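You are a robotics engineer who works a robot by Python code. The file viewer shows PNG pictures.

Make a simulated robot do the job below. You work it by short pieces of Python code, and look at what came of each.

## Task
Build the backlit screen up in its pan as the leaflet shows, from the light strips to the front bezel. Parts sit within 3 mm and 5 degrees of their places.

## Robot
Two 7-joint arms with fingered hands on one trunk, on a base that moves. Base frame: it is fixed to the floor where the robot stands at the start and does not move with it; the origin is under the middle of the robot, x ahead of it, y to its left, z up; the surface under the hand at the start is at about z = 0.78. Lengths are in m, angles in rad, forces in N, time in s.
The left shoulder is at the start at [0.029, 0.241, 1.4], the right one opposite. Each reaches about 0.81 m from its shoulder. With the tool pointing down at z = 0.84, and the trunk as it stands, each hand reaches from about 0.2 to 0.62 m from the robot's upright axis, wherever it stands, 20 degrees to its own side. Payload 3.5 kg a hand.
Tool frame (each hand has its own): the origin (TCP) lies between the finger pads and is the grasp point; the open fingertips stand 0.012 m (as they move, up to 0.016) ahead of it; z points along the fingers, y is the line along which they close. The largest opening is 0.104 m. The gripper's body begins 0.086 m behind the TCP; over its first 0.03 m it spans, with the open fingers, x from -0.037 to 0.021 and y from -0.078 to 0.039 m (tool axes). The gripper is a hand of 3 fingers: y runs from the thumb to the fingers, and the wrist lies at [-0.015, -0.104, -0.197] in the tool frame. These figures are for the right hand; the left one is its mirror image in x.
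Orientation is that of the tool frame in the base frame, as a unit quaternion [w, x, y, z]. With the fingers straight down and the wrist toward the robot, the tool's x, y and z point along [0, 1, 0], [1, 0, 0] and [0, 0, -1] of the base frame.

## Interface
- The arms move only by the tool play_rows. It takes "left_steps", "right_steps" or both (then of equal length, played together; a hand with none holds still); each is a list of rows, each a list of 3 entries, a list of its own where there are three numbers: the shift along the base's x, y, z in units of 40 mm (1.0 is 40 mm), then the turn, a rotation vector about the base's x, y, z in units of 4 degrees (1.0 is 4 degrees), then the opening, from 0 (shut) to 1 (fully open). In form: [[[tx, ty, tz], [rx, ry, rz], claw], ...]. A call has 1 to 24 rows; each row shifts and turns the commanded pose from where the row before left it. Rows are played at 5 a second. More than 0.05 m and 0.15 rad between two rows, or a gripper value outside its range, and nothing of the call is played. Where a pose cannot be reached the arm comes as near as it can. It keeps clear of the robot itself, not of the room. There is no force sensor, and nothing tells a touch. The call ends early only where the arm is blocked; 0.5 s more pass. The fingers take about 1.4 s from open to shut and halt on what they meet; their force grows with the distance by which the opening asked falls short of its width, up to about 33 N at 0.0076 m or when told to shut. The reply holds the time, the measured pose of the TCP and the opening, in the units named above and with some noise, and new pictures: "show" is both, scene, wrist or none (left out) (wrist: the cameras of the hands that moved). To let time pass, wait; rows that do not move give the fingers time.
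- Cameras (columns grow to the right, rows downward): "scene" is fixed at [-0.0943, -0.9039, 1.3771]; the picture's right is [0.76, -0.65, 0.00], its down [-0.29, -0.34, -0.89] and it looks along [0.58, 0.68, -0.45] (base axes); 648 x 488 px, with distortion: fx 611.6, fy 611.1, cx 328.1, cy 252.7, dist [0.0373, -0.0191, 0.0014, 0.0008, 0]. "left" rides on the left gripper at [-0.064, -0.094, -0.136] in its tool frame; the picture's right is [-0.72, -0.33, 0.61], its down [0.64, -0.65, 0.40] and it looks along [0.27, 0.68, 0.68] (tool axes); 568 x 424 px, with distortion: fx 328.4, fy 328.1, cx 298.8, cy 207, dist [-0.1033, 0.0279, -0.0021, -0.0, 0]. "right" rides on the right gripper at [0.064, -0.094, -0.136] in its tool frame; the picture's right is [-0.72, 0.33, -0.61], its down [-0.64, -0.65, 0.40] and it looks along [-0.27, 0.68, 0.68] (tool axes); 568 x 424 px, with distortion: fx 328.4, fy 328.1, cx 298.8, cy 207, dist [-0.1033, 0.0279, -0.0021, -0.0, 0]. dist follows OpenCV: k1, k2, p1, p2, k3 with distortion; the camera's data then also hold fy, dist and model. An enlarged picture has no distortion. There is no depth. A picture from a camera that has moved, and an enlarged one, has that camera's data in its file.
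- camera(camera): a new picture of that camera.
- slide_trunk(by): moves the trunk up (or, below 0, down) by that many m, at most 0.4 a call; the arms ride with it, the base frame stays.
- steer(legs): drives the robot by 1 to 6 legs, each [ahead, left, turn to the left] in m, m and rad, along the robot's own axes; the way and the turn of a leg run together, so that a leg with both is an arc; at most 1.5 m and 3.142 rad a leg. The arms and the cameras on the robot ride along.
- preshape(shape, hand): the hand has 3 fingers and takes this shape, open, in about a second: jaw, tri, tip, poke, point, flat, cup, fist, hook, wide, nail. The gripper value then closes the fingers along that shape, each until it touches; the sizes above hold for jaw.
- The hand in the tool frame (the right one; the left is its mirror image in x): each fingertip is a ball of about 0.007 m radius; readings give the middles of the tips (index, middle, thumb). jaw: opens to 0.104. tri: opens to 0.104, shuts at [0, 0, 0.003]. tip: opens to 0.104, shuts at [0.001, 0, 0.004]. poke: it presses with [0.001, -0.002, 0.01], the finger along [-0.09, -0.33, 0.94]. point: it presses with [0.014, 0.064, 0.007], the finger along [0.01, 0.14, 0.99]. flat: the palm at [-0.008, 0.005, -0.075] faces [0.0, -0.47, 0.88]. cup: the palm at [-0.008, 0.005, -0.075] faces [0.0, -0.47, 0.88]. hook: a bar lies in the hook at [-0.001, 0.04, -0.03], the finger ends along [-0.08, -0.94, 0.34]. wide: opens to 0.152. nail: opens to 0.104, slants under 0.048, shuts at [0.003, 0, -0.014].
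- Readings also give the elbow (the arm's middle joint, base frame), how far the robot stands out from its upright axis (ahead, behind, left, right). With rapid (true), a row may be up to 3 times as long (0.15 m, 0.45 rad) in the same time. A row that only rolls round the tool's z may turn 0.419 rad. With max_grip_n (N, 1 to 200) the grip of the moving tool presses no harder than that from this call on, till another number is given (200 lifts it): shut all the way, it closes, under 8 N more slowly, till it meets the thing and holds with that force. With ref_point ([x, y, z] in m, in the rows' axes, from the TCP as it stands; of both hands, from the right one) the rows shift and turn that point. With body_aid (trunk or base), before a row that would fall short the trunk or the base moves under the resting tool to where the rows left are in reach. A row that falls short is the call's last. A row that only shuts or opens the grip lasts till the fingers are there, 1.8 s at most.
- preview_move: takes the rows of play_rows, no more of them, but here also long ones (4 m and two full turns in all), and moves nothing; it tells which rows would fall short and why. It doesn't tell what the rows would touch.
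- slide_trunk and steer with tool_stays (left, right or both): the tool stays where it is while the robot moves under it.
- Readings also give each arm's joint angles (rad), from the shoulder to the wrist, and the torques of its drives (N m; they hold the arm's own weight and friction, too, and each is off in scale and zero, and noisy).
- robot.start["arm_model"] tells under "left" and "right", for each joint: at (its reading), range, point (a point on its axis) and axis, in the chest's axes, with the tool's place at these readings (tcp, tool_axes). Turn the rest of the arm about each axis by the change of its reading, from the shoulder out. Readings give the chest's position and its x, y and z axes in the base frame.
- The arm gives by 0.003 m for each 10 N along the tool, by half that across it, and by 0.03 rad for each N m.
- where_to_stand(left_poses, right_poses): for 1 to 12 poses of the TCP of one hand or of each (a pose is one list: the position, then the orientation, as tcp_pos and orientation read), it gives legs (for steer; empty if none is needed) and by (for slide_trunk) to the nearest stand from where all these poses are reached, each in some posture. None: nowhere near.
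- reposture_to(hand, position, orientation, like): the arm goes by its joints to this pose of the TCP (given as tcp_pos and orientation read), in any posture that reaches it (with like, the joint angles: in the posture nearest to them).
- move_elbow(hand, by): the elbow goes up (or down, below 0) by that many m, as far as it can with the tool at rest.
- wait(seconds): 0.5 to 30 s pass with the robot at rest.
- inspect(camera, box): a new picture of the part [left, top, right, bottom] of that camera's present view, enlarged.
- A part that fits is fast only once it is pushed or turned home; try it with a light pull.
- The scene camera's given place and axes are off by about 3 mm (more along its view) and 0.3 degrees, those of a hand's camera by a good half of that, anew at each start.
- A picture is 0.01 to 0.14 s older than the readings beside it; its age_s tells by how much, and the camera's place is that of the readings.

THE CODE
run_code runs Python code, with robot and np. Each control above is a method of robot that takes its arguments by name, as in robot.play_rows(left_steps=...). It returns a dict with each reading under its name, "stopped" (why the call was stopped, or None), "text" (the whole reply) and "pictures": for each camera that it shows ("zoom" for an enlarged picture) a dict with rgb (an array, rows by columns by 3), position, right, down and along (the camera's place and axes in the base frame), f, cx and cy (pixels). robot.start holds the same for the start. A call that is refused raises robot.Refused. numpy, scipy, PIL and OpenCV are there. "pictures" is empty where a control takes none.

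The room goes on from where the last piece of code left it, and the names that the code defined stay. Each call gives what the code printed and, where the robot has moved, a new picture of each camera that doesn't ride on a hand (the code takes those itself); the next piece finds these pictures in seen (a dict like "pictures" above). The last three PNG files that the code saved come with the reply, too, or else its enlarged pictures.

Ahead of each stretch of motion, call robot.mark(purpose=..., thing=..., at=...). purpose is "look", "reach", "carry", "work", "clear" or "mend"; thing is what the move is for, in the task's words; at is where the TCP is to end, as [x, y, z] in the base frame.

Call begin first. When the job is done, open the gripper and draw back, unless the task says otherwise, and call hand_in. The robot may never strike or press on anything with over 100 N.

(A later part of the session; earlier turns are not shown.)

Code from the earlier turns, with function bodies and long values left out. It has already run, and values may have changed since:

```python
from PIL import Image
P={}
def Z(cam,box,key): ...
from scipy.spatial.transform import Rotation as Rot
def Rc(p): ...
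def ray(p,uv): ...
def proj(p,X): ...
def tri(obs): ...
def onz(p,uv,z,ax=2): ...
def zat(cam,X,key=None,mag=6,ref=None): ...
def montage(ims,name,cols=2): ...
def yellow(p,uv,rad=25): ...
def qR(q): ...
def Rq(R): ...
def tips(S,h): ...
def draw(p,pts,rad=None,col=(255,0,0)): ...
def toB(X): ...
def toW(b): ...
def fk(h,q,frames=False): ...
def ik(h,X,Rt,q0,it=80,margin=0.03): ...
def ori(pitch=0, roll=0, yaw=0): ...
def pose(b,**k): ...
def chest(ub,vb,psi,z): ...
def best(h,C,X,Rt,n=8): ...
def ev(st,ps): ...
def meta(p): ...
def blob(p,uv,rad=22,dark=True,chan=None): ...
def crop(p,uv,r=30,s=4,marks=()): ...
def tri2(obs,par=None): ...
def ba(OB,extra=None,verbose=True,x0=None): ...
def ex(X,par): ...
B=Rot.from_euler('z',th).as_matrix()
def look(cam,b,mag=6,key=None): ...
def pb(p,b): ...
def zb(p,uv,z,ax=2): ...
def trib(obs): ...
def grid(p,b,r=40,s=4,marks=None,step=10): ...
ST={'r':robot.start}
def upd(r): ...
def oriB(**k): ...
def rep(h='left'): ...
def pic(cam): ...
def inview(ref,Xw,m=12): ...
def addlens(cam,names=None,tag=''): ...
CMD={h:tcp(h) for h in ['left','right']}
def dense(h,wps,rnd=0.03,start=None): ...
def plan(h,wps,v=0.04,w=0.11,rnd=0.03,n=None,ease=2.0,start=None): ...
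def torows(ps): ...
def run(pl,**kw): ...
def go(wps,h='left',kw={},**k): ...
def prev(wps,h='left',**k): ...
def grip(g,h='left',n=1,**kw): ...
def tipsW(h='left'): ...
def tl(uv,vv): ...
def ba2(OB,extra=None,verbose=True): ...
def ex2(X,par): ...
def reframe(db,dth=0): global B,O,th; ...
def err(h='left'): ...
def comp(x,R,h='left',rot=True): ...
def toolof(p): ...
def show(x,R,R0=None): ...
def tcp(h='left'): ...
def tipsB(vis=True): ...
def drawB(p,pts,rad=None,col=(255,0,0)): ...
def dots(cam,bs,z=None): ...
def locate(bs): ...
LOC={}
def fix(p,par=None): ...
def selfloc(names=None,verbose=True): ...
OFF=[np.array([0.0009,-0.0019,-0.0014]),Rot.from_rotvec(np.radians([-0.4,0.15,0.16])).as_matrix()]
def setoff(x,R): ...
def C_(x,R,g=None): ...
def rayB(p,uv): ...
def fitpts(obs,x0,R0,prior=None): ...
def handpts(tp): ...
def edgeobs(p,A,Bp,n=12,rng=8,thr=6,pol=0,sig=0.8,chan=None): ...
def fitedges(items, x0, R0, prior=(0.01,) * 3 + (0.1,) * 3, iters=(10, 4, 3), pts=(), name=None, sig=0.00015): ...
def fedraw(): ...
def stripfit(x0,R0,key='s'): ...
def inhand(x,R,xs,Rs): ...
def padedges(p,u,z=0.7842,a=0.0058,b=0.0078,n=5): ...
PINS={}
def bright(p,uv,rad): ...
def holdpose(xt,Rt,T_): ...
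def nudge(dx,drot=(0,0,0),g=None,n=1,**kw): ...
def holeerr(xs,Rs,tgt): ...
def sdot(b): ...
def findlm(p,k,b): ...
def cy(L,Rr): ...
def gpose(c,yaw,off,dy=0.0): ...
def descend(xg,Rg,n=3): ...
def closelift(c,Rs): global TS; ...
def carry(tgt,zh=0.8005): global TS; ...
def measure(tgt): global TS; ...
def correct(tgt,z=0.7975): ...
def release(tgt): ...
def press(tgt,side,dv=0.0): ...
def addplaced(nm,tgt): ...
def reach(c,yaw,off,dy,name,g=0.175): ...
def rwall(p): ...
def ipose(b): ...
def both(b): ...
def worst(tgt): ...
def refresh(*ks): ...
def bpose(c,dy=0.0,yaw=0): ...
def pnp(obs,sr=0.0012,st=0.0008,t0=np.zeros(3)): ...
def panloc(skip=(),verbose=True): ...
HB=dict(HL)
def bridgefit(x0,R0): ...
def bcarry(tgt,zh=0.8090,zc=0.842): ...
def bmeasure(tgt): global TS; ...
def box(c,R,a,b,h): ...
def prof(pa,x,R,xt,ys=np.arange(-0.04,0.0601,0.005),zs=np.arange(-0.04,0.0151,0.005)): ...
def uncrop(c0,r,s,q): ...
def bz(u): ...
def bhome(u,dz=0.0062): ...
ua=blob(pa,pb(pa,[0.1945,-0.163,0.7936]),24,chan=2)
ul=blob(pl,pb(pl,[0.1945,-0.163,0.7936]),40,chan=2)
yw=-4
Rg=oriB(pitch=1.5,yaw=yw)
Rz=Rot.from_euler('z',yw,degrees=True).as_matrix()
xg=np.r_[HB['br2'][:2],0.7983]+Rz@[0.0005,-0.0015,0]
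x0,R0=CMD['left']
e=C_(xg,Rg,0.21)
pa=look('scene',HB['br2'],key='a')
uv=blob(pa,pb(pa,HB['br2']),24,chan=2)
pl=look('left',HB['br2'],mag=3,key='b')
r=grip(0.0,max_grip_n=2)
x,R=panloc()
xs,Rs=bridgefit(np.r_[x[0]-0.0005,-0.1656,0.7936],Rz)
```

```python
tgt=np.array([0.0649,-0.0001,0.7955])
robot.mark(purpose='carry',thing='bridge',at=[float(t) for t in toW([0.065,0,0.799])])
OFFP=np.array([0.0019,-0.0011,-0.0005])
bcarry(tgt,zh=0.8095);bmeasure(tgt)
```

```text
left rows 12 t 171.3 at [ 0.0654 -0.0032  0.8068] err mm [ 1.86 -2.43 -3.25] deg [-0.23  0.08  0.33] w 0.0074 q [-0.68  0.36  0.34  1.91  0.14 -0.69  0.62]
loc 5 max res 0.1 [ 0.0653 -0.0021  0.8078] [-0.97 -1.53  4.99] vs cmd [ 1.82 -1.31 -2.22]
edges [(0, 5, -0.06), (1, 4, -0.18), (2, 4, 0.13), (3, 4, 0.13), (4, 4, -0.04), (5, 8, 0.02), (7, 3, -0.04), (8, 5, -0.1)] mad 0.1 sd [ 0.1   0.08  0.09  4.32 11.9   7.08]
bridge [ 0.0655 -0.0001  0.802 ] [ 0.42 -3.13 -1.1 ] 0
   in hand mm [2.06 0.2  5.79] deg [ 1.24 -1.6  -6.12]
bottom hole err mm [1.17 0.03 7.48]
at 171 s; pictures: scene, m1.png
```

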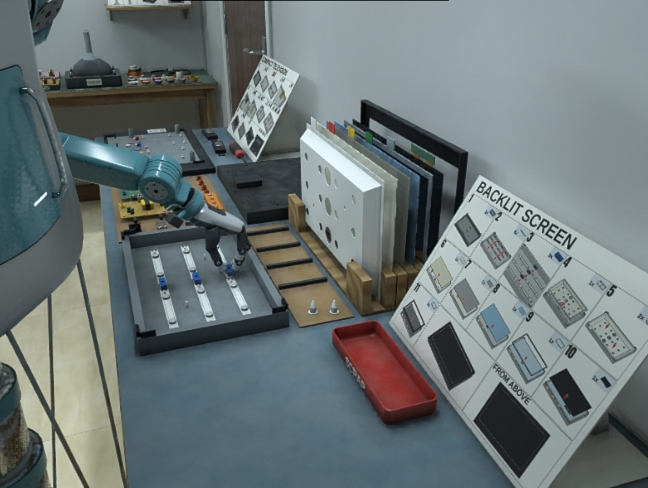

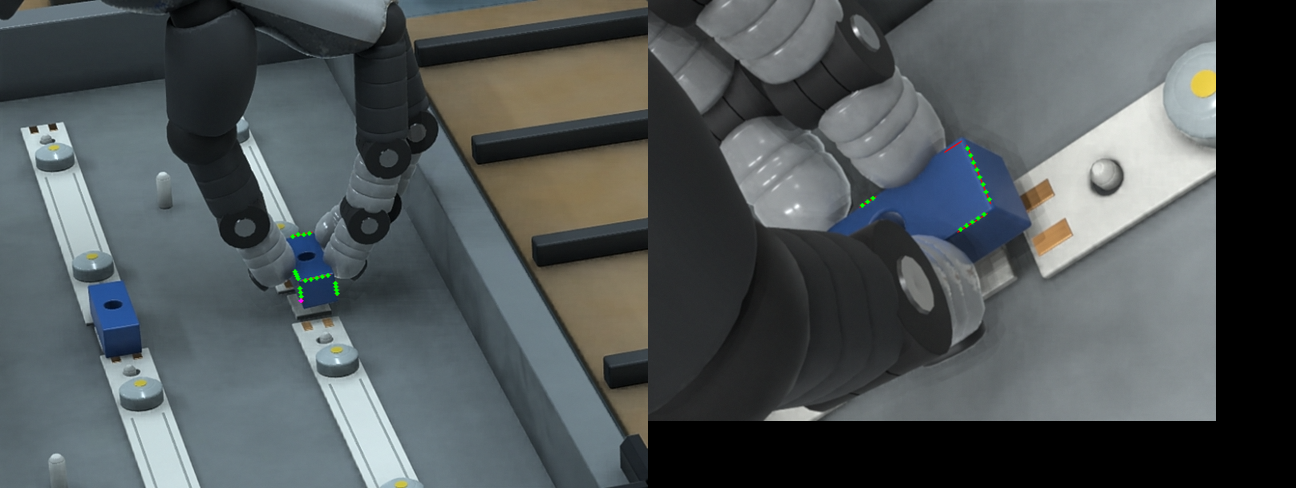

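```python
x0,R0=CMD['left'];R1=Rot.from_rotvec(np.radians([0,2.0,1.0])).as_matrix()@R0
run({'left':[(x0,R0,0.0),(x0+[-0.0005,0,0.0],R1,0.0),(x0+[-0.0005,0,-0.0035],R1,0.0),(x0+[-0.0005,0,-0.0072],R1,0.0)]})
bmeasure(tgt)
```

```text
left rows 3 t 172.2 at [ 0.0654 -0.0011  0.8013] err mm [ 2.36 -0.29 -1.51] deg [0.18 0.18 0.15] w 0.0075 q [-0.65  0.38  0.33  1.89  0.16 -0.73  0.62]
loc 4 max res 0.12 [ 0.0657 -0.0015  0.8016] [-0.53  0.57  5.82] vs cmd [ 2.67 -0.73 -1.24]
edges [(0, 5, -0.07), (1, 2, -0.54), (2, 4, 0.0), (3, 4, 0.03), (4, 4, -0.04), (5, 8, 0.02), (6, 3, -0.24), (7, 3, -0.06), (8, 5, -0.02)] mad 0.05 sd [0.1  0.08 0.08 4.26 9.89 7.29]
bridge [0.0653 0.0001 0.7965] [ 0.97 -0.03  0.84] 1
   in hand mm [ 1.69 -0.12  5.02] deg [ 1.49 -0.65 -4.97]
bottom hole err mm [0.45 0.36 2.02]
at 172 s; pictures: scene, m1.png
```

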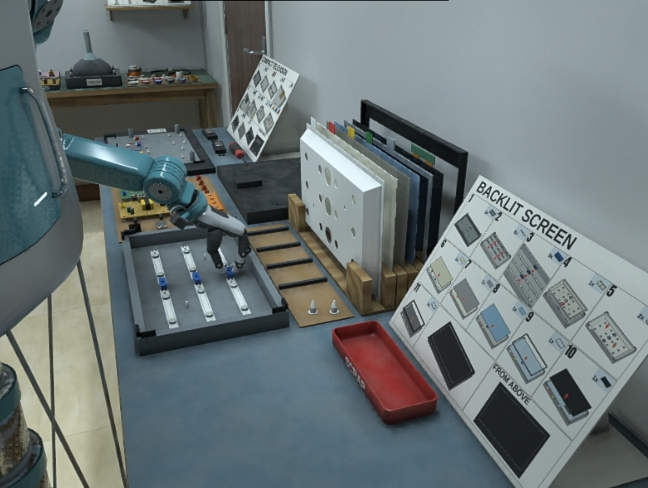

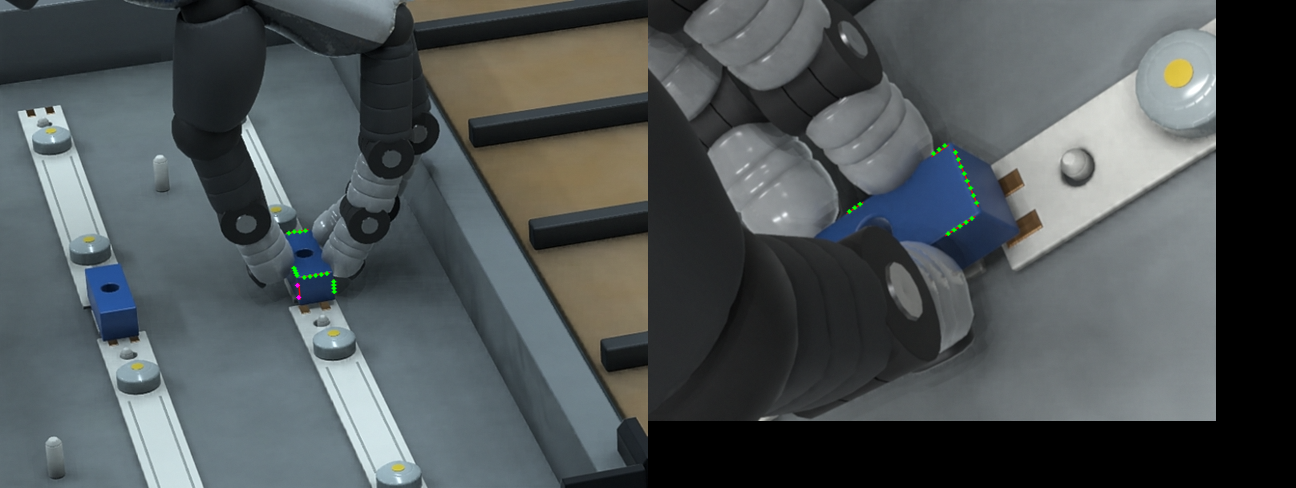

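```python
bhome(0.065,dz=0.0068)
```

```text
left rows 3 t 173.1 at [ 0.0656 -0.0027  0.799 ] err mm [ 2.56 -1.94  2.99] deg [ 0.04 -0.07  0.21] w 0.0076 q [-0.65  0.37  0.32  1.87  0.15 -0.72  0.62]
loc 5 max res 0.15 [ 0.0654 -0.0021  0.7989] [-0.65  0.32  5.82] vs cmd [ 2.42 -1.27  2.9 ]
hole at v=0: [ 0.0649 -0.0001  0.7954]
left rows 2 t 174.0 at [ 0.0647 -0.0016  0.8015] err mm [ 1.7  -0.83 -2.53] deg [0.12 0.21 0.29] w 0.0077 q [-0.65  0.37  0.33  1.89  0.15 -0.74  0.62]
loc 5 max res 0.15 [ 0.0649 -0.0021  0.8014] [-0.56  0.59  5.83] vs cmd [ 1.93 -1.33 -2.57]
at 174 s; pictures: scene, m1.png
```

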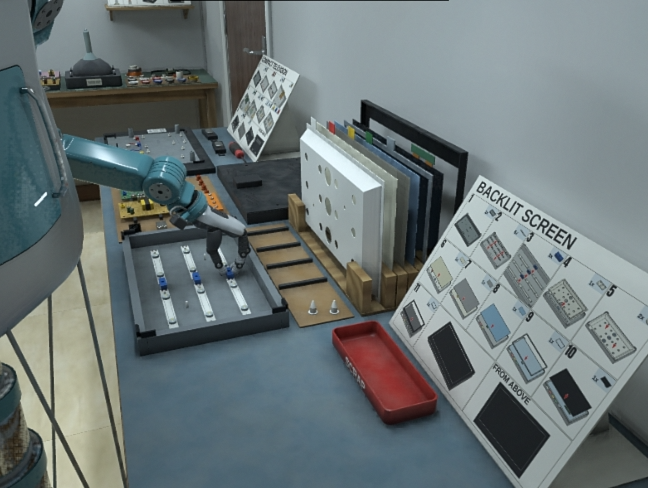

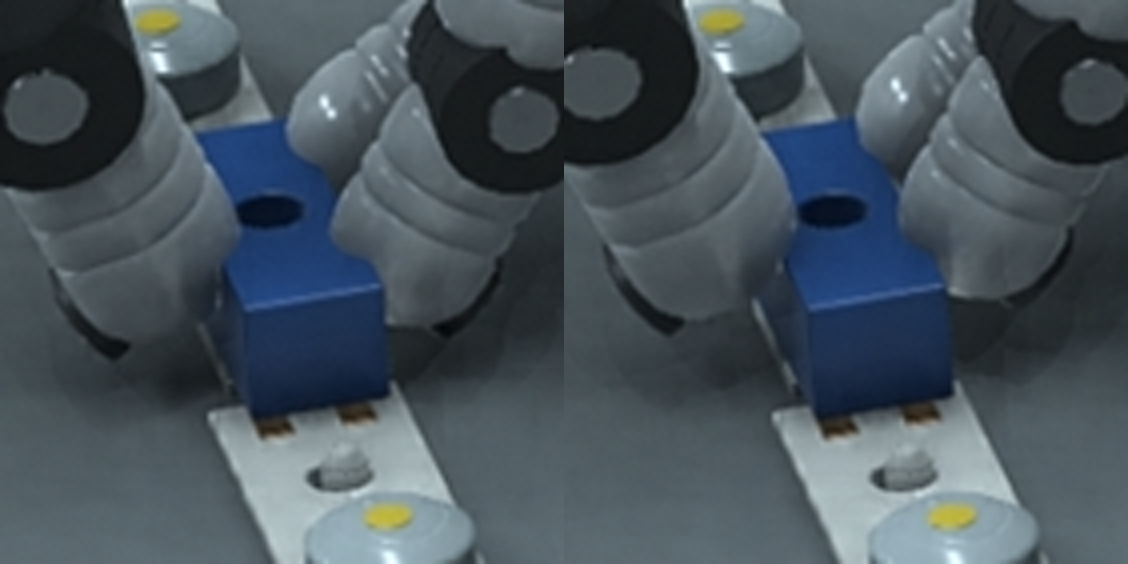

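```python
pa=look('scene',[0.31,0.14,1.03],key='ta');pc=look('scene',[0.38,-0.04,1.03],key='tc')
Image.fromarray(grid(pa,[0.31,0.14,1.03],120,5)).save('m1.png')
Image.fromarray(pc['rgb']).resize((1296,976),Image.LANCZOS).save('m2.png')
p=pic('left');Image.fromarray(p['rgb']).resize((1136,848),Image.LANCZOS).save('l.png')
print(robot.start['arm_model']['left'])
```

```text
{'at': [0.25377, 0.1679, -0.32114, 2.44398, 0.01902, -1.99735, 0.36844], 'range': [[-1.15192, 2.96706], [-0.40143, 2.56563], [-2.56563, 2.56563], [0.03491, 2.51327], [-2.86234, 2.86234], [-2.00713, 2.00713], [-3.00197, 3.00197]], 'point': [[0.02, 0.1735, 0.0], [0.02, 0.2405, 0.0], [0.0424, 0.2556, -0.0863], [0.1214, 0.282, -0.2825], [0.1829, 0.249, -0.2201], [0.2603, 0.1869, -0.0588], [0.2945, 0.1869, -0.1019]], 'axis': [[0.0, -1.0, 0.0], [0.968, 0.0, 0.2511], [-0.2476, -0.1671, 0.9544], [-0.2657, -0.9356, -0.2327], [-0.4088, 0.3279, -0.8517], [-0.2823, -0.9329, -0.2237], [-0.621, -0.0001, 0.7838]], 'slides': [False, False, False, False, False, False, False], 'tcp': [0.3695, 0.1718, -0.2535], 'tool_axes': [[0.0, 1.0, 0.0001], [0.9997, 0.0, 0.0242], [0.0242, 0.0001, -0.9997]]}
at 174 s; pictures: m1.png, m2.png, l.png
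```

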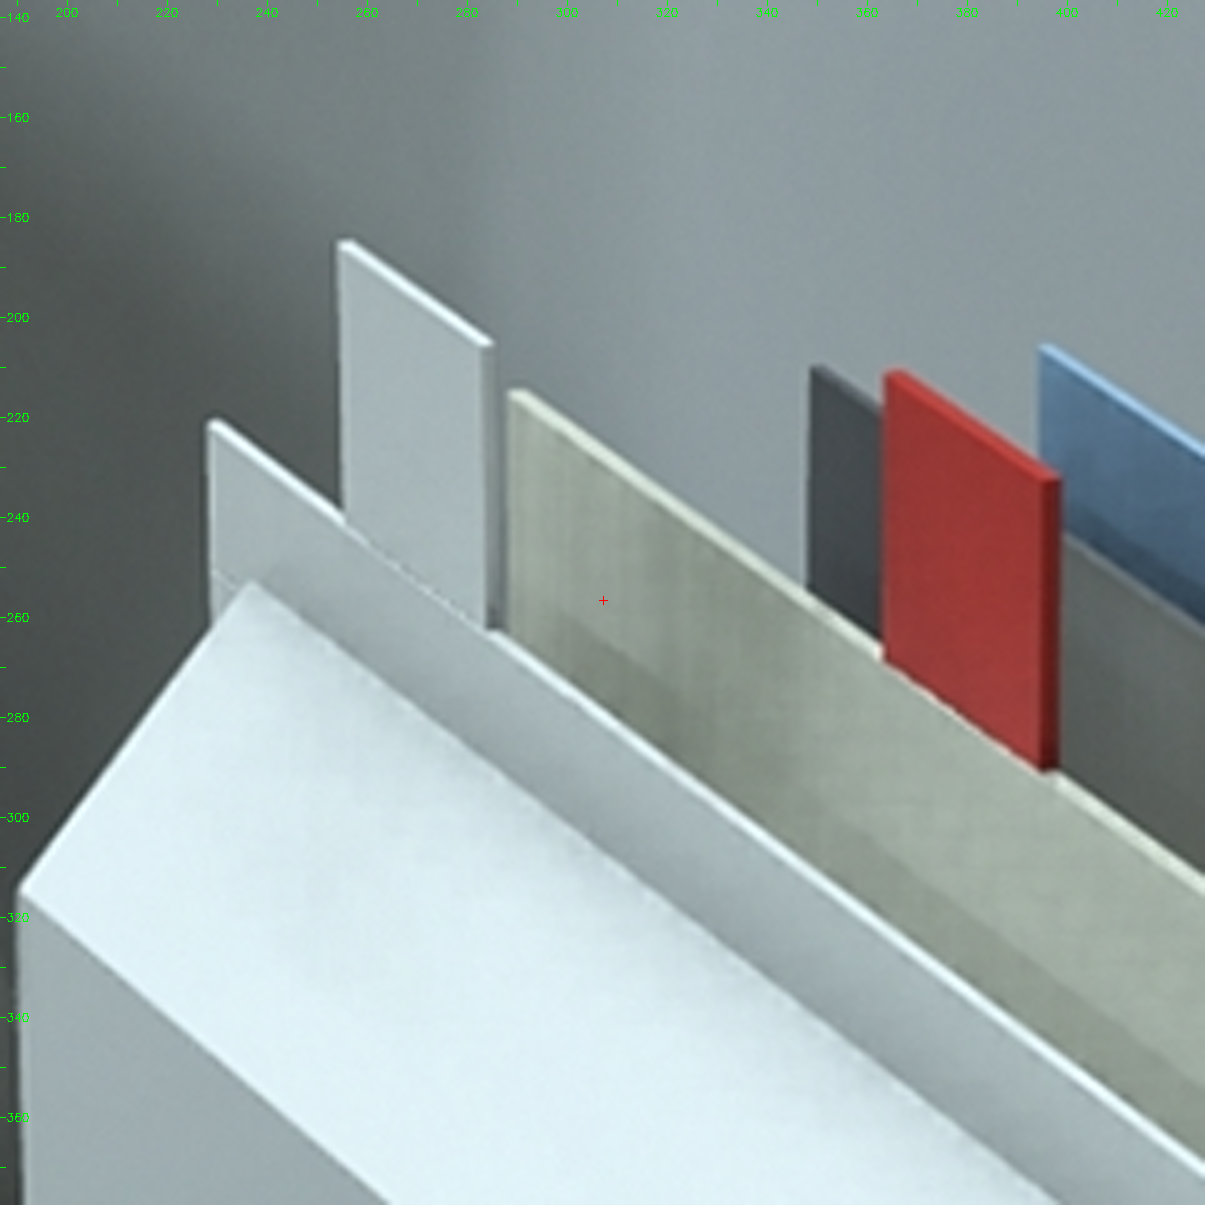

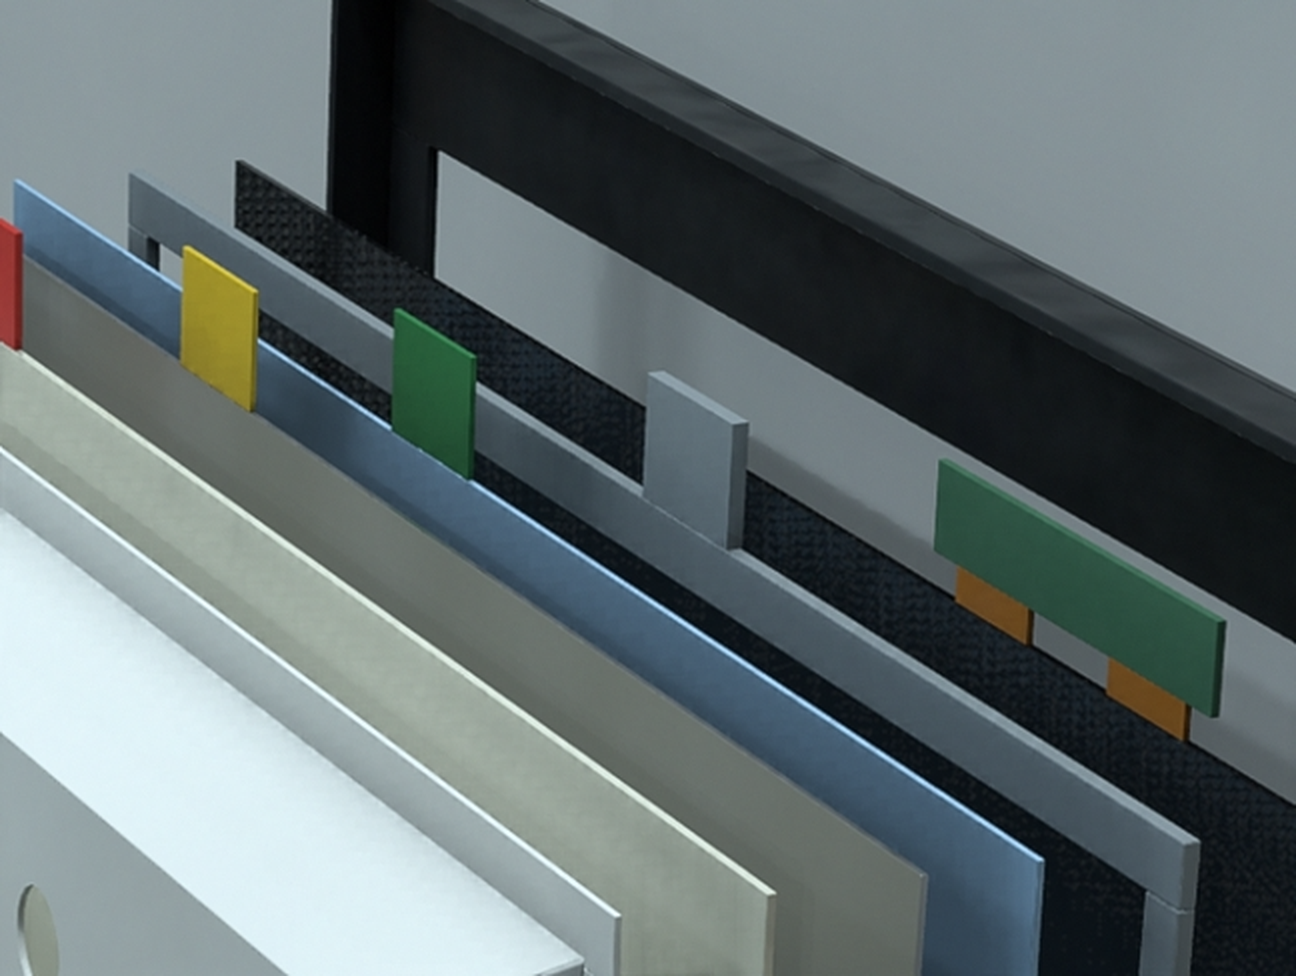

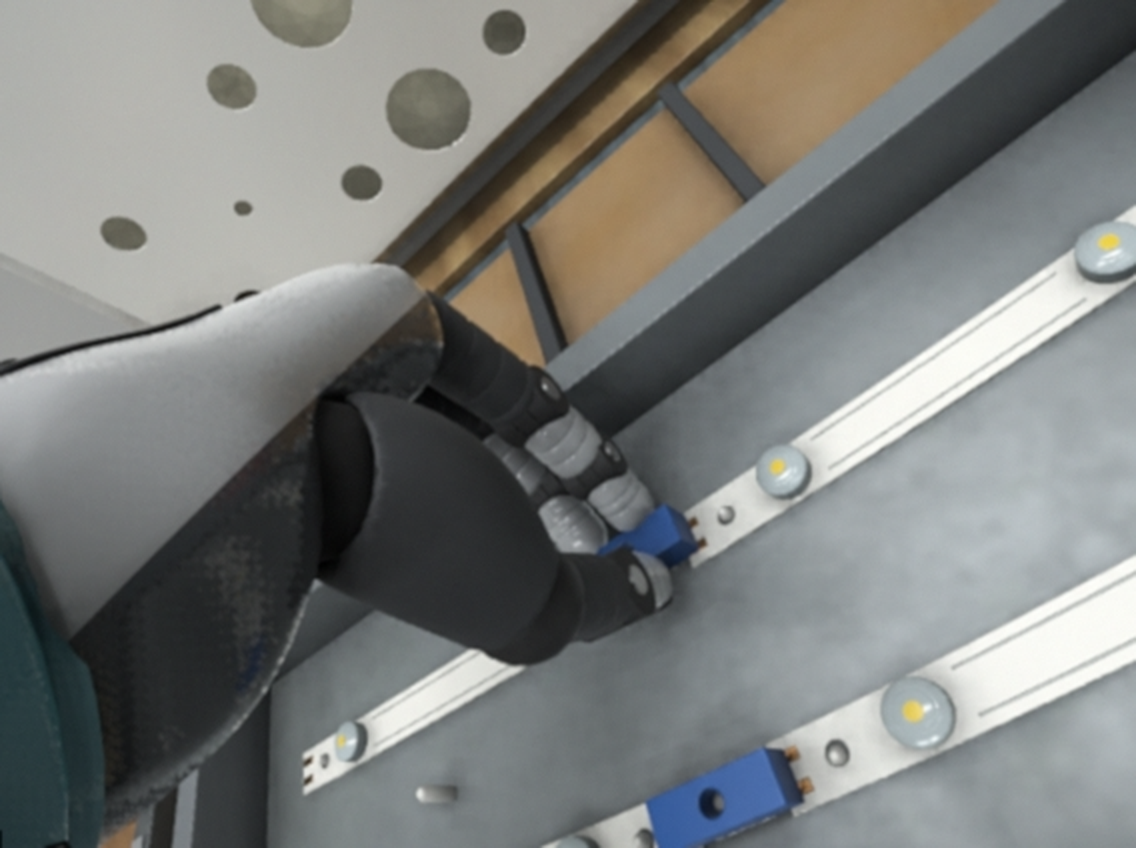

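```python
pa=P['ta']
for nm,uv,u in[('w tl',(254,185),0.302),('w tr',(283,206),0.302),('w br',(284,262.5),0.302),('w corner',(228,221),0.302),('r tl',(363.5,211.5),0.3255),('r tr',(394.5,233),0.3255),('r br',(394.5,291),0.3255),('d corner',(288,215.5),0.3255)]:
    print(nm,zb(pa,uv,u,ax=0))
pc=P['tc']
for nm,uv,u in[('w corner',(615,918),0.302),('d corner',(769,897),0.3255),('g',(921,878),0.348),('b',(1039,863),0.369),('f',(1185,846),0.391),('y tl',(184,248),0.348),('y tr',(254,292),0.348),('y br',(250,411),0.348),('g tl',(396,310),0.369),('g tr',(471,357),0.369),('g br',(468,479),0.369),('f tl',(649,375),0.391),('f tr',(733,425),0.391),('f br',(728,548),0.391),('p tl',(940,462),0.415),('p tr',(1217,625),0.415),('p br',(1212,716),0.415),('p flex',(1184,740),0.415),('p corner',(236,163),0.415),('f corner',(129,176),0.391),('b corner',(15,181),0.369)]:
    print(nm,zb(pc,(np.array(uv)+0.5)/2-0.5,u,ax=0))
def chest2(z,ub=-0.35,vb=-0.30,psi=-28):
    r=ST['r'];xy=np.array(r['robot x, y, heading']);bow=0.0494+(1.33-z)*0.36;ah=0.0167+(1.33-z)*0.14
    Rz=Rot.from_euler('z',xy[2]).as_matrix();return np.r_[xy[:2],0]+Rz@[ah,0,z],Rz@Rot.from_euler('y',bow).as_matrix()
for z in(1.33,1.28,1.24,1.20,1.16):
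    C=chest2(z);o=[]
    for (u,v,zz,p_) in[(0.302,0.16,1.125,0),(0.416,-0.1,1.125,10),(0.45,0,1.14,10),(-0.138,0.16,0.816,78),(-0.138,0.06,0.82,78),(-0.138,-0.04,0.822,78),(-0.138,-0.10,0.825,78),(0.0324,0.092,0.80,0)]:
        b_=best('left',C,toW([u,v,zz]),ori(pitch=p_),n=14);o.append(None if b_ is None else (round(float(b_[0]),2)))
    print(z,o)
```

```text
w tl [0.302  0.176  1.0484]
w tr [0.302  0.1436 1.0483]
w br [0.302  0.1428 1.0279]
w corner [0.302  0.2069 1.0276]
r tl [0.3255 0.1238 1.049 ]
r tr [0.3255 0.0925 1.0489]
r br [0.3255 0.0921 1.0284]
d corner [0.3255 0.2058 1.028 ]
w corner [ 0.302  -0.2089  1.0273]
d corner [ 0.3255 -0.2098  1.0279]
g [ 0.348  -0.2126  1.029 ]
b [ 0.369  -0.2086  1.0275]
f [ 0.391  -0.2115  1.0284]
y tl [0.348  0.069  1.0503]
y tr [0.348  0.0373 1.0506]
y br [0.348  0.0378 1.0298]
g tl [0.369  0.0252 1.0487]
g tr [ 0.369  -0.0061  1.0487]
g br [ 0.369  -0.0066  1.0281]
f tl [ 0.391  -0.0282  1.0494]
f tr [ 0.391  -0.0597  1.0496]
f br [ 0.391  -0.0602  1.0294]
p tl [ 0.415  -0.0852  1.0482]
p tr [ 0.415  -0.1745  1.0479]
p br [ 0.415  -0.1753  1.0341]
p flex [ 0.415  -0.1677  1.028 ]
p corner [0.415  0.2075 1.027 ]
f corner [0.391  0.203  1.0276]
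b corner [0.369  0.2066 1.0276]
1.33 [0.77, 0.78, 0.98, None, None, None, None, 0.51]
1.28 [0.71, 0.76, 0.84, None, 0.07, 0.19, 0.21, 0.46]
1.24 [0.74, 0.55, 0.88, None, 0.26, 0.28, 0.3, 0.45]
1.2 [0.55, 0.52, 0.62, 0.23, 0.26, 0.14, 0.19, 0.34]
1.16 [0.58, 0.44, 0.6, 0.32, 0.16, 0.08, 0.18, 0.25]
at 174 s; pictures: none, as the robot has not moved
```

```python
ps_=pic('scene');r=ST['r'];ax=toB(np.r_[r['robot x, y, heading'][:2],0]);print(ax,toB(ps_['position']))
for uv in[(68,100),(76,160),(82,220),(80,255),(62,288),(35,312),(2,333),(18,368),(30,400),(46,445),(40,480)]:
    o,d=rayB(ps_,uv);t=((ax-o)[:2]@d[:2])/(d[:2]@d[:2]);q=o+t*d;print(uv,q,np.linalg.norm((q-ax)[:2]).round(3))
def pose7(b,R):
    q=Rot.from_matrix(B@R).as_quat();return [float(t) for t in toW(b)]+[float(q[3]),float(q[0]),float(q[1]),float(q[2])]
for v in(0.16,0.108,0.055,-0.1):
    w=robot.where_to_stand(left_poses=[pose7([0.302,v,1.125],oriB()),pose7([0.0,v,1.05],oriB(pitch=25)),pose7([-0.138,v,0.816],oriB(pitch=78))]);print(v,w['text'])
```

```text
[-0.3537 -0.3006  0.    ] [-0.1273 -1.092   1.3771]
(68, 100) [-0.1615 -0.2922  1.2141] 0.192
(76, 160) [-0.1652 -0.2915  1.1399] 0.189
(82, 220) [-0.1715 -0.2904  1.0589] 0.182
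(80, 255) [-0.1822 -0.2887  1.0088] 0.172
(62, 288) [-0.2125 -0.2856  0.9623] 0.142
(35, 312) [-0.2517 -0.2848  0.932 ] 0.103
(2, 333) [-0.2959 -0.2885  0.9106] 0.059
(18, 368) [-0.2885 -0.2875  0.85  ] 0.067
(30, 400) [-0.2842 -0.287   0.7919] 0.071
(46, 445) [-0.2788 -0.2865  0.7044] 0.076
(40, 480) [-0.2982 -0.2888  0.6425] 0.057
0.16 legs: [[0.0, 0.075, 0.0]]
by: -0.2
0.108 legs: []
by: -0.2
0.055 legs: [[-0.075, 0.0, 0.0]]
by: -0.3
-0.1 legs: [[-0.3, 0.3, 0.0], [0.0, 0.0, -0.524]]
by: -0.2
at 174 s; pictures: scene
```

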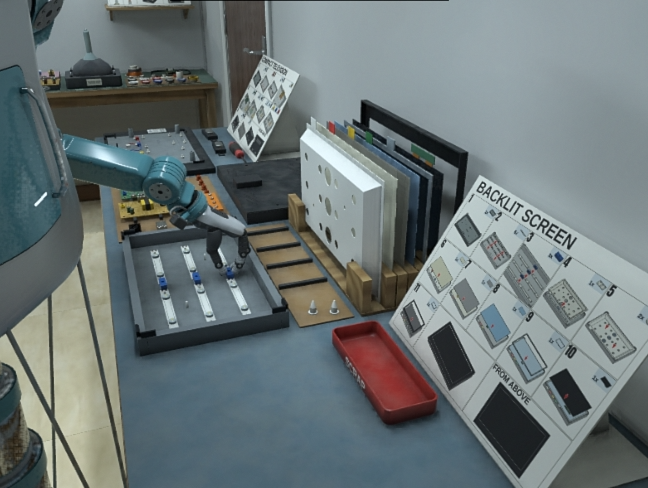

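```python
def chestnow():
    r=ST['r'];return np.array(r['chest position']),np.array(r['chest axes']).T
def chest3(z,du=0,dv=0,dpsi=0):
    r=ST['r'];xy=np.array(r['robot x, y, heading']);bow=0.0494+(1.33-z)*0.36;ah=0.0167+(1.33-z)*0.14
    Rz=Rot.from_euler('z',xy[2]+np.radians(dpsi)).as_matrix();return np.r_[xy[:2],0]+B@[du,dv,0]+Rz@[ah,0,z],Rz@Rot.from_euler('y',bow).as_matrix()
def prevmap(poses,C):
    c0,R0=chestnow();c1,R1=C;T=R0@R1.T;ps=[(CMD['left'][0],CMD['left'][1],0.2)]
    for b,R in poses:ps.append((toB(c0+T@(toW(b)-c1)),B.T@T@B@R,0.2))
    r=robot.preview_move(left_steps=torows(ps));return r
def sheetpath(us,vt,pf,roll=0,zr=0.815,p0=0):
    L=0.256;ps=[([0.1,0.05,0.95],oriB()),([us-0.03,vt,1.08],oriB(pitch=p0,roll=roll)),([us,vt,1.043],oriB(pitch=p0,roll=roll)),([us,vt,1.125],oriB(pitch=p0,roll=roll)),([0.15,vt,1.12],oriB(pitch=15,roll=roll))]
    for al in(25,45,60,75,90):
        a=np.radians(al);ps.append(([0.1205-L*np.sin(a),vt,zr+L*np.cos(a)],oriB(pitch=al-(90-pf)*(al-25)/65,roll=roll)))
    return ps
r=prevmap(sheetpath(0.302,0.16,66),chest3(1.22));print(r['text']);print(r.keys())
print(oriB(pitch=90,roll=20))
```

```text
every row is in reach
left fingertips at the last pose, as now bent (base frame): [[0.347, 0.261, 0.931], [0.353, 0.277, 0.932], [0.339, 0.27, 0.91]]
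dict_keys(['stopped', 'text', 'every row is in reach', 'left fingertips at the last pose, as now bent (base frame)', 'pictures'])
[[-0.342   0.      0.9397]
 [ 0.9397 -0.      0.342 ]
 [ 0.      1.     -0.    ]]
at 174 s; pictures: scene
```

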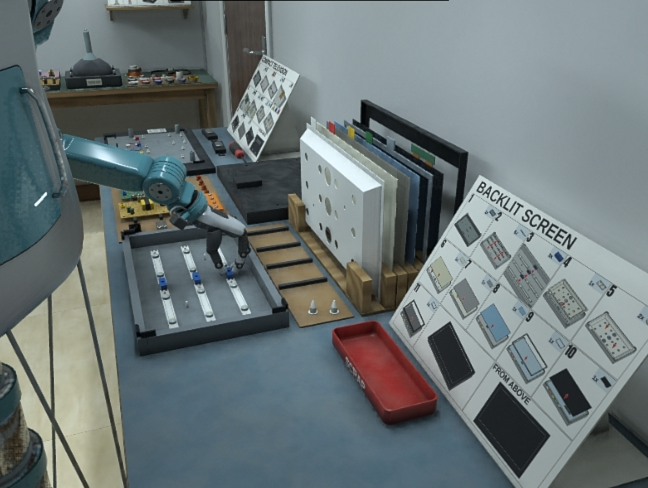

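```python
import time
t0=time.time()
for z in(1.25,1.22,1.19):
    for us,vt in[(0.302,0.16),(0.3255,0.108),(0.348,0.055),(0.369,0.009),(0.391,-0.044),(0.415,-0.10)]:
        o=[]
        for pf in(60,70,80):
            r=prevmap(sheetpath(us,vt,pf),chest3(z));o.append('ok' if 'every row is in reach' in r else r['text'].split('\n')[0][:70])
        print(z,vt,o)
print(time.time()-t0)
```

```text
1.25 0.16 ['ok', 'ok', 'left hand would fall short: row 10 (row 10: joint 6 at its end (1 is a']
1.25 0.108 ['left hand would fall short: row 7, 8, 9, 10 (row 7: the arm would meet', 'left hand would fall short: row 7, 9, 10 (row 7: the arm would meet th', 'left hand would fall short: row 7, 9, 10 (row 7: the arm would meet th']
1.25 0.055 ['left hand would fall short: row 6, 7, 8, 9, 10 (row 6: joint 4 at its ', 'left hand would fall short: row 6, 7, 8, 9, 10 (row 6: joint 4 at its ', 'left hand would fall short: row 6, 7, 8, 9, 10 (row 6: joint 4 at its ']
1.25 0.009 ['left hand would fall short: row 6, 7, 8, 9, 10 (row 6: joint 4 at its ', 'left hand would fall short: row 6, 7, 8, 9, 10 (row 6: joint 4 at its ', 'left hand would fall short: row 6, 7, 8, 9, 10 (row 6: joint 4 at its ']
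1.25 -0.044 ['left hand would fall short: row 5, 6, 7, 8, 9, 10 (row 5: joint 4 at i', 'left hand would fall short: row 5, 6, 7, 8, 9, 10 (row 5: joint 4 at i', 'left hand would fall short: row 5, 6, 7, 8, 9, 10 (row 5: joint 4 at i']
1.25 -0.1 ['left hand would fall short: row 5, 6, 7, 8, 9, 10 (row 5: joint 4 at i', 'left hand would fall short: row 5, 6, 7, 8, 9, 10 (row 5: joint 4 at i', 'left hand would fall short: row 5, 6, 7, 8, 9, 10 (row 5: joint 4 at i']
1.22 0.16 ['ok', 'ok', 'ok']
1.22 0.108 ['left hand would fall short: row 9, 10 (row 9: the arm would meet the r', 'left hand would fall short: row 9, 10 (row 9: the arm would meet the r', 'left hand would fall short: row 9, 10 (row 9: the arm would meet the r']
1.22 0.055 ['left hand would fall short: row 6, 7, 8, 9, 10 (row 6: joint 4 at its ', 'left hand would fall short: row 6, 7, 8, 9, 10 (row 6: joint 4 at its ', 'left hand would fall short: row 6, 7, 8, 9, 10 (row 6: joint 4 at its ']
1.22 0.009 ['left hand would fall short: row 6, 7, 8, 9, 10 (row 6: joint 4 at its ', 'left hand would fall short: row 6, 7, 8, 9, 10 (row 6: joint 4 at its ', 'left hand would fall short: row 6, 7, 8, 9, 10 (row 6: joint 4 at its ']
1.22 -0.044 ['left hand would fall short: row 5, 6, 7, 8, 9, 10 (row 5: joint 4 at i', 'left hand would fall short: row 5, 6, 7, 8, 9, 10 (row 5: joint 4 at i', 'left hand would fall short: row 5, 6, 7, 8, 9, 10 (row 5: joint 4 at i']
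1.22 -0.1 ['left hand would fall short: row 5, 6, 7, 8, 9, 10 (row 5: joint 4 at i', 'left hand would fall short: row 5, 6, 7, 8, 9, 10 (row 5: joint 4 at i', 'left hand would fall short: row 5, 6, 7, 8, 9, 10 (row 5: joint 4 at i']
1.19 0.16 ['ok', 'ok', 'ok']
1.19 0.108 ['left hand would fall short: row 9, 10 (row 9: the arm would meet the r', 'left hand would fall short: row 9, 10 (row 9: the arm would meet the r', 'left hand would fall short: row 9, 10 (row 9: the arm would meet the r']
1.19 0.055 ['left hand would fall short: row 6, 7, 8, 9, 10 (row 6: joint 4 at its ', 'left hand would fall short: row 6, 7, 8, 9, 10 (row 6: joint 4 at its ', 'left hand would fall short: row 6, 7, 8, 9, 10 (row 6: joint 4 at its ']
1.19 0.009 ['left hand would fall short: row 6, 7, 8, 9, 10 (row 6: joint 4 at its ', 'left hand would fall short: row 6, 7, 8, 9, 10 (row 6: joint 4 at its ', 'left hand would fall short: row 6, 7, 8, 9, 10 (row 6: joint 4 at its ']
1.19 -0.044 ['left hand would fall short: row 6, 7, 8, 9, 10 (row 6: joint 4 at its ', 'left hand would fall short: row 6, 7, 8, 9, 10 (row 6: joint 4 at its ', 'left hand would fall short: row 6, 7, 8, 9, 10 (row 6: joint 4 at its ']
1.19 -0.1 ['left hand would fall short: row 5, 6, 7, 8, 9, 10 (row 5: joint 4 at i', 'left hand would fall short: row 5, 6, 7, 8, 9, 10 (row 5: joint 4 at i', 'left hand would fall short: row 5, 6, 7, 8, 9, 10 (row 5: joint 4 at i']
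44.64237713813782
at 174 s; pictures: scene
```

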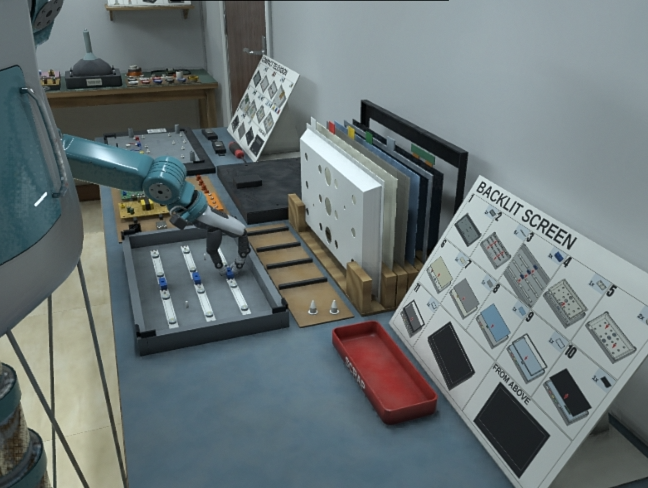

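```python
import re
def short(r):
    if 'every row is in reach' in r:return 'ok'
    t=r['text'].split('\n')[0];m=re.search(r'\(row (\d+): (.{0,14})',t);return (m.group(1)+':'+m.group(2).replace('the arm would ','self').replace('joint ','j')[:5]) if m else t[:20]
t0=time.time()
for z,du,dp in[(1.22,0,0),(1.22,-0.05,0),(1.18,-0.05,0),(1.20,-0.05,20)]:
    o=[]
    for dv in(0.06,0.03,0.0,-0.04,-0.08,-0.12,-0.16):
        r=prevmap(sheetpath(0.36,0.16,68),chest3(z,du=du,dv=dv,dpsi=dp));o.append(short(r))
    print(z,du,dp,o)
print(time.time()-t0,toB([0,0,0]))
```

```text
1.22 0 0 ['6:j4 at', 'ok', 'ok', 'ok', '3:j1 at', '2:the a', '2:the a']
1.22 -0.05 0 ['ok', 'ok', '4:j1 at', '3:j1 at', '2:j1 at', '2:the a', '2:the a']
1.18 -0.05 0 ['ok', 'ok', '4:the a', '3:the a', '2:the a', '2:the a', '2:the a']
1.2 -0.05 20 ['3:the a', '2:the a', '2:the a', '2:the a', '2:the a', '2:j1, 5', '2:j1 at']
19.72324776649475 [-0.3557 -0.2123  0.    ]
at 174 s; pictures: scene
```

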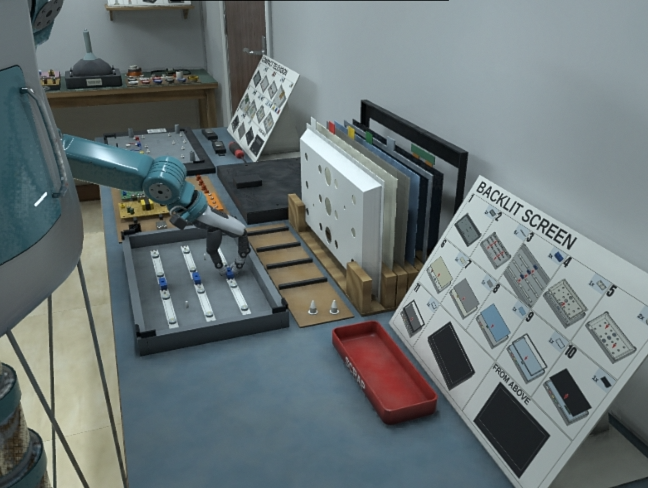

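```python
pr=pic('right')
for nm,uv,z in[('room corner',(260,148),0),('wall base',(285,270),0),('wall base',(336,420),0),('wall base2',(170,134),0),('table corner',(176,199),0.779),('table side',(150,10),0.779),('table edge',(5,198),0.779),('leg',(63,303),0)]:
    o,d=ray(pr,uv);o=toB(o);d=d@B;print(nm,o+d*(z-o[2])/d[2])
print(toB(ST['r']['right_tcp_pos']),toB(ST['r']['right_elbow']))
```

```text
room corner [ 0.4791 -1.4965  0.    ]
wall base [-0.1127 -1.4479  0.    ]
wall base [-0.7182 -1.4894  0.    ]
wall base2 [ 0.4885 -1.0644  0.    ]
table corner [-0.1647 -0.7071  0.779 ]
table side [ 0.0936 -0.7114  0.779 ]
table edge [-0.1656 -0.5787  0.779 ]
leg [-0.1078 -0.6744  0.    ]
[-0.2728 -0.7008  0.9176] [-0.6137 -0.5232  1.0819]
at 174 s; pictures: none, as the robot has not moved
```

```python
r=prevmap(sheetpath(0.3255,0.108,68),chest3(1.22));print(r['text'])
t0=time.time()
for z,du,dp in[(1.27,0,0),(1.22,0,-20),(1.27,0,-20),(1.22,-0.06,-20),(1.27,-0.06,-20),(1.25,-0.06,0),(1.25,0,15),(1.25,-0.1,-35)]:
    o=[]
    for D in(0.26,0.30,0.34,0.38,0.42,0.46,0.50):
        r=prevmap(sheetpath(0.38,0.0,64,p0=8),chest3(z,du=du,dv=0.30-D,dpsi=dp));o.append(short(r))
    print(z,du,dp,o)
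print(time.time()-t0)
```

```text
left hand would fall short: row 9, 10 (row 9: the arm would meet the robot's body; short by 0.039 m and 0.105 rad; another posture of the arm reaches the last pose; with body_aid the robot looks for a place from which the rows are in reach)
left fingertips at the last pose, as now bent (base frame): [[0.328, 0.212, 0.932], [0.334, 0.228, 0.934], [0.321, 0.221, 0.911]]
1.27 0 0 ['5:j4 at', '6:j4 at', '6:j4 at', '6:j4 at', '7:self', 'ok', 'ok']
1.22 0 -20 ['5:j4 at', '6:j4 at', '7:self', '7:self', '7:self', '8:self', '10:j6 at']
1.27 0 -20 ['5:j4 at', '6:j4 at', '6:self', '6:self', '7:self', '8:self', '10:the a']
1.22 -0.06 -20 ['6:j4 at', '6:j4 at', '7:self', '7:self', '8:self', 'ok', '3:the a']
1.27 -0.06 -20 ['6:j4 at', '6:j4 at', '6:self', '7:self', '7:self', '10:the a', '3:the a']
1.25 -0.06 0 ['6:j4 at', '6:j4 at', '6:j4 at', '8:j3, 6', '7:self', '3:j1, 5', '3:j1, 5']
1.25 0 15 ['6:j4 at', '6:j4 at', '6:j4 at', '6:j4 at', '9:j3, 6', '9:j3, 6', '3:j1, 5']
1.25 -0.1 -35 ['6:j4 at', '6:self', '7:self', '7:self', '3:j1 at', '2:j1, 3', '2:j1, 3']
65.80654835700989
at 174 s; pictures: scene
```

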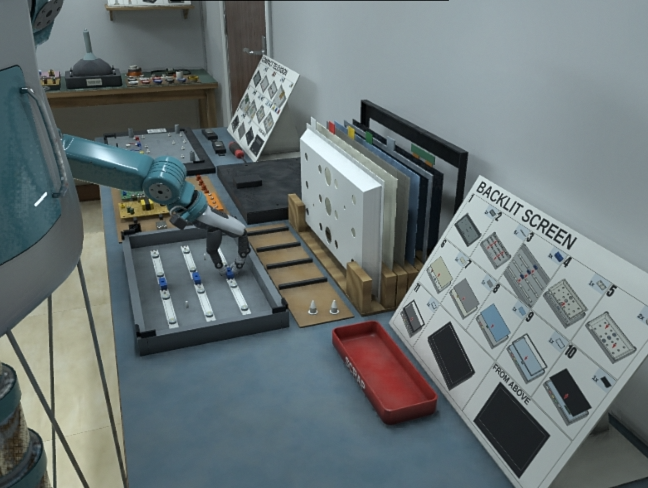

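```python
for z in(1.29,1.27,1.255,1.24):
    o=[]
    for pf in(62,68,74):
        ps=sheetpath(0.302,0.16,pf);ps.append((np.array(ps[-1][0])+[-0.025,0,-0.004],ps[-1][1]));o.append(short(prevmap(ps,chest3(z))))
    pp=[([0.1,0.05,0.92],oriB()),([0.18,-0.189,0.85],oriB()),([0.18,-0.189,0.797],oriB()),([0.18,-0.189,0.85],oriB()),([0.0324,0.092,0.85],oriB()),([0.0324,0.092,0.80],oriB()),([0.0324,0.092,0.85],oriB()),([0.2165,-0.2,0.85],oriB()),([0.2165,-0.2,0.797],oriB()),([0.2,-0.2,0.86],oriB()),([-0.0326,-0.092,0.86],oriB()),([-0.0326,-0.092,0.80],oriB())]
    print(z,o,short(prevmap(pp,chest3(z))))
```

```text
1.29 ['8:self', '7:self', '7:self'] ok
1.27 ['ok', 'ok', '10:j6 at'] 11:j4 at
1.255 ['ok', 'ok', '11:j5, 6'] 11:j4 at
1.24 ['ok', 'ok', 'ok'] 11:j4 at
at 174 s; pictures: scene
```

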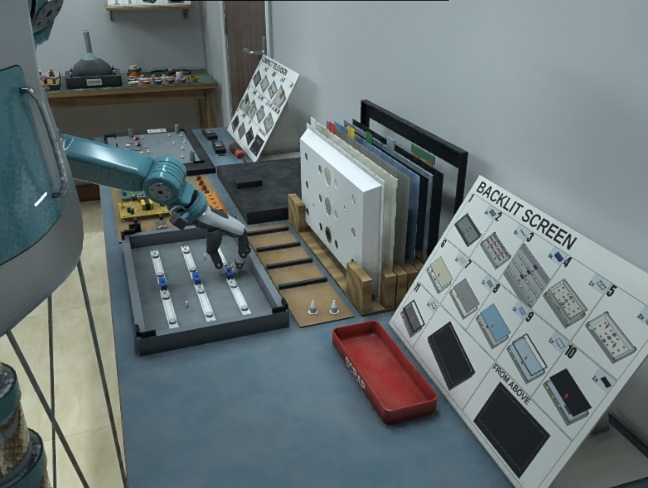

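```python
PINS.pop((0.065,0),None)
x0,R0=CMD['left'];Rg=oriB(pitch=0);xg=np.array([0.3025,0.1575,1.069])
robot.mark(purpose='reach',thing='reflector',at=[float(t) for t in toW([xg[0],xg[1],1.044])])
OFF[0]=np.array([0.001,-0.001,-0.001]);OFF[1]=Rot.from_rotvec(np.radians([-0.1,0.1,0.2])).as_matrix()
ps=plan('left',[(x0+[0,0,0.06],R0,0.22),C_([0.19,0.115,1.075],Rg,0.25),C_(xg,Rg,0.25)],v=0.036,rnd=[0.03,0.05],start=(x0+[0,0,-0.001],R0))
ps=[(x0,R0,0.0)]+[(p_[0],p_[1],max(p_[2],0.2)) for p_ in ps]
print(robot.preview_move(left_steps=torows(ps))['text'])
r=run({'left':ps})
r=upd(robot.slide_trunk(by=-0.09,tool_stays='left'));print(r['text']);print(tcp())
pa=look('scene',[0,0,0.79],key='a');Image.fromarray(pa['rgb']).resize((1296,976),Image.LANCZOS).save('m1.png')
p=pic('left');Image.fromarray(p['rgb']).resize((1136,848),Image.LANCZOS).save('l.png')
```

```text
every row is in reach
left fingertips at the last pose, as now bent (base frame): [[0.755, 0.108, 1.064], [0.763, 0.123, 1.065], [0.736, 0.121, 1.066]]
left rows 16 t 177.6 at [0.3036 0.159  1.0689] err mm [ 2.12  0.53 -1.1 ] deg [0.14 0.21 0.18] w 0.0249 q [-0.62  1.34  0.71  1.28  1.34 -0.91  0.08]
time: 179.4
left_tcp_pos: [0.7469, 0.1174, 1.0689]
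left_orientation: [-0.002, 0.822, 0.569, 0.001]
left_grip_width: 0.0249
left_shape: jaw
left_fingertips: [[-0.0056, 0.0196, 0.0035], [0.0104, 0.0199, 0.0039], [0.0015, -0.0205, 0.0037]]
left_joint angles: [-0.588, 1.316, 1.066, 1.365, 1.26, -1.232, 0.04]
left_joint torques: [3.44, 12.21, 6.08, 1.14, 0.04, 0.48, 0.03]
left_elbow: [0.3985, 0.2464, 1.1882]
right_tcp_pos: [-0.0926, -0.4854, 0.8286]
right_orientation: [-0.002, 0.977, 0.214, -0.001]
right_grip_width: 0.1034
right_shape: jaw
right_fingertips: [[0.0061, 0.0577, 0.0034], [-0.0102, 0.059, 0.0044], [0.0003, -0.0595, 0.0024]]
right_joint angles: [-0.628, 0.147, 0.197, 2.485, 0.059, -1.159, 0.307]
right_joint torques: [-1.91, 1.37, 1.05, 5.51, 0.0, 0.46, -0.03]
right_elbow: [-0.3289, -0.1854, 0.9964]
trunk travel left (down, up): [-0.334, 0.42]
robot x, y, heading: [-0.0292, -0.0834, -0.848]
stands out: [0.412, 0.24, 0.762, 0.354]
chest position: [-0.0052, -0.1111, 1.2409]
chest axes: [[0.6567, -0.7474, -0.1008], [0.7512, 0.66, -0.0001], [0.0666, -0.0757, 0.9949]]
(array([0.3041, 0.1594, 1.0692]), array([[ 0.    ,  1.    ,  0.0001],
       [ 1.    , -0.    ,  0.0025],
       [ 0.0025,  0.0001, -1.    ]]))
at 179 s; pictures: scene, m1.png, l.png
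```

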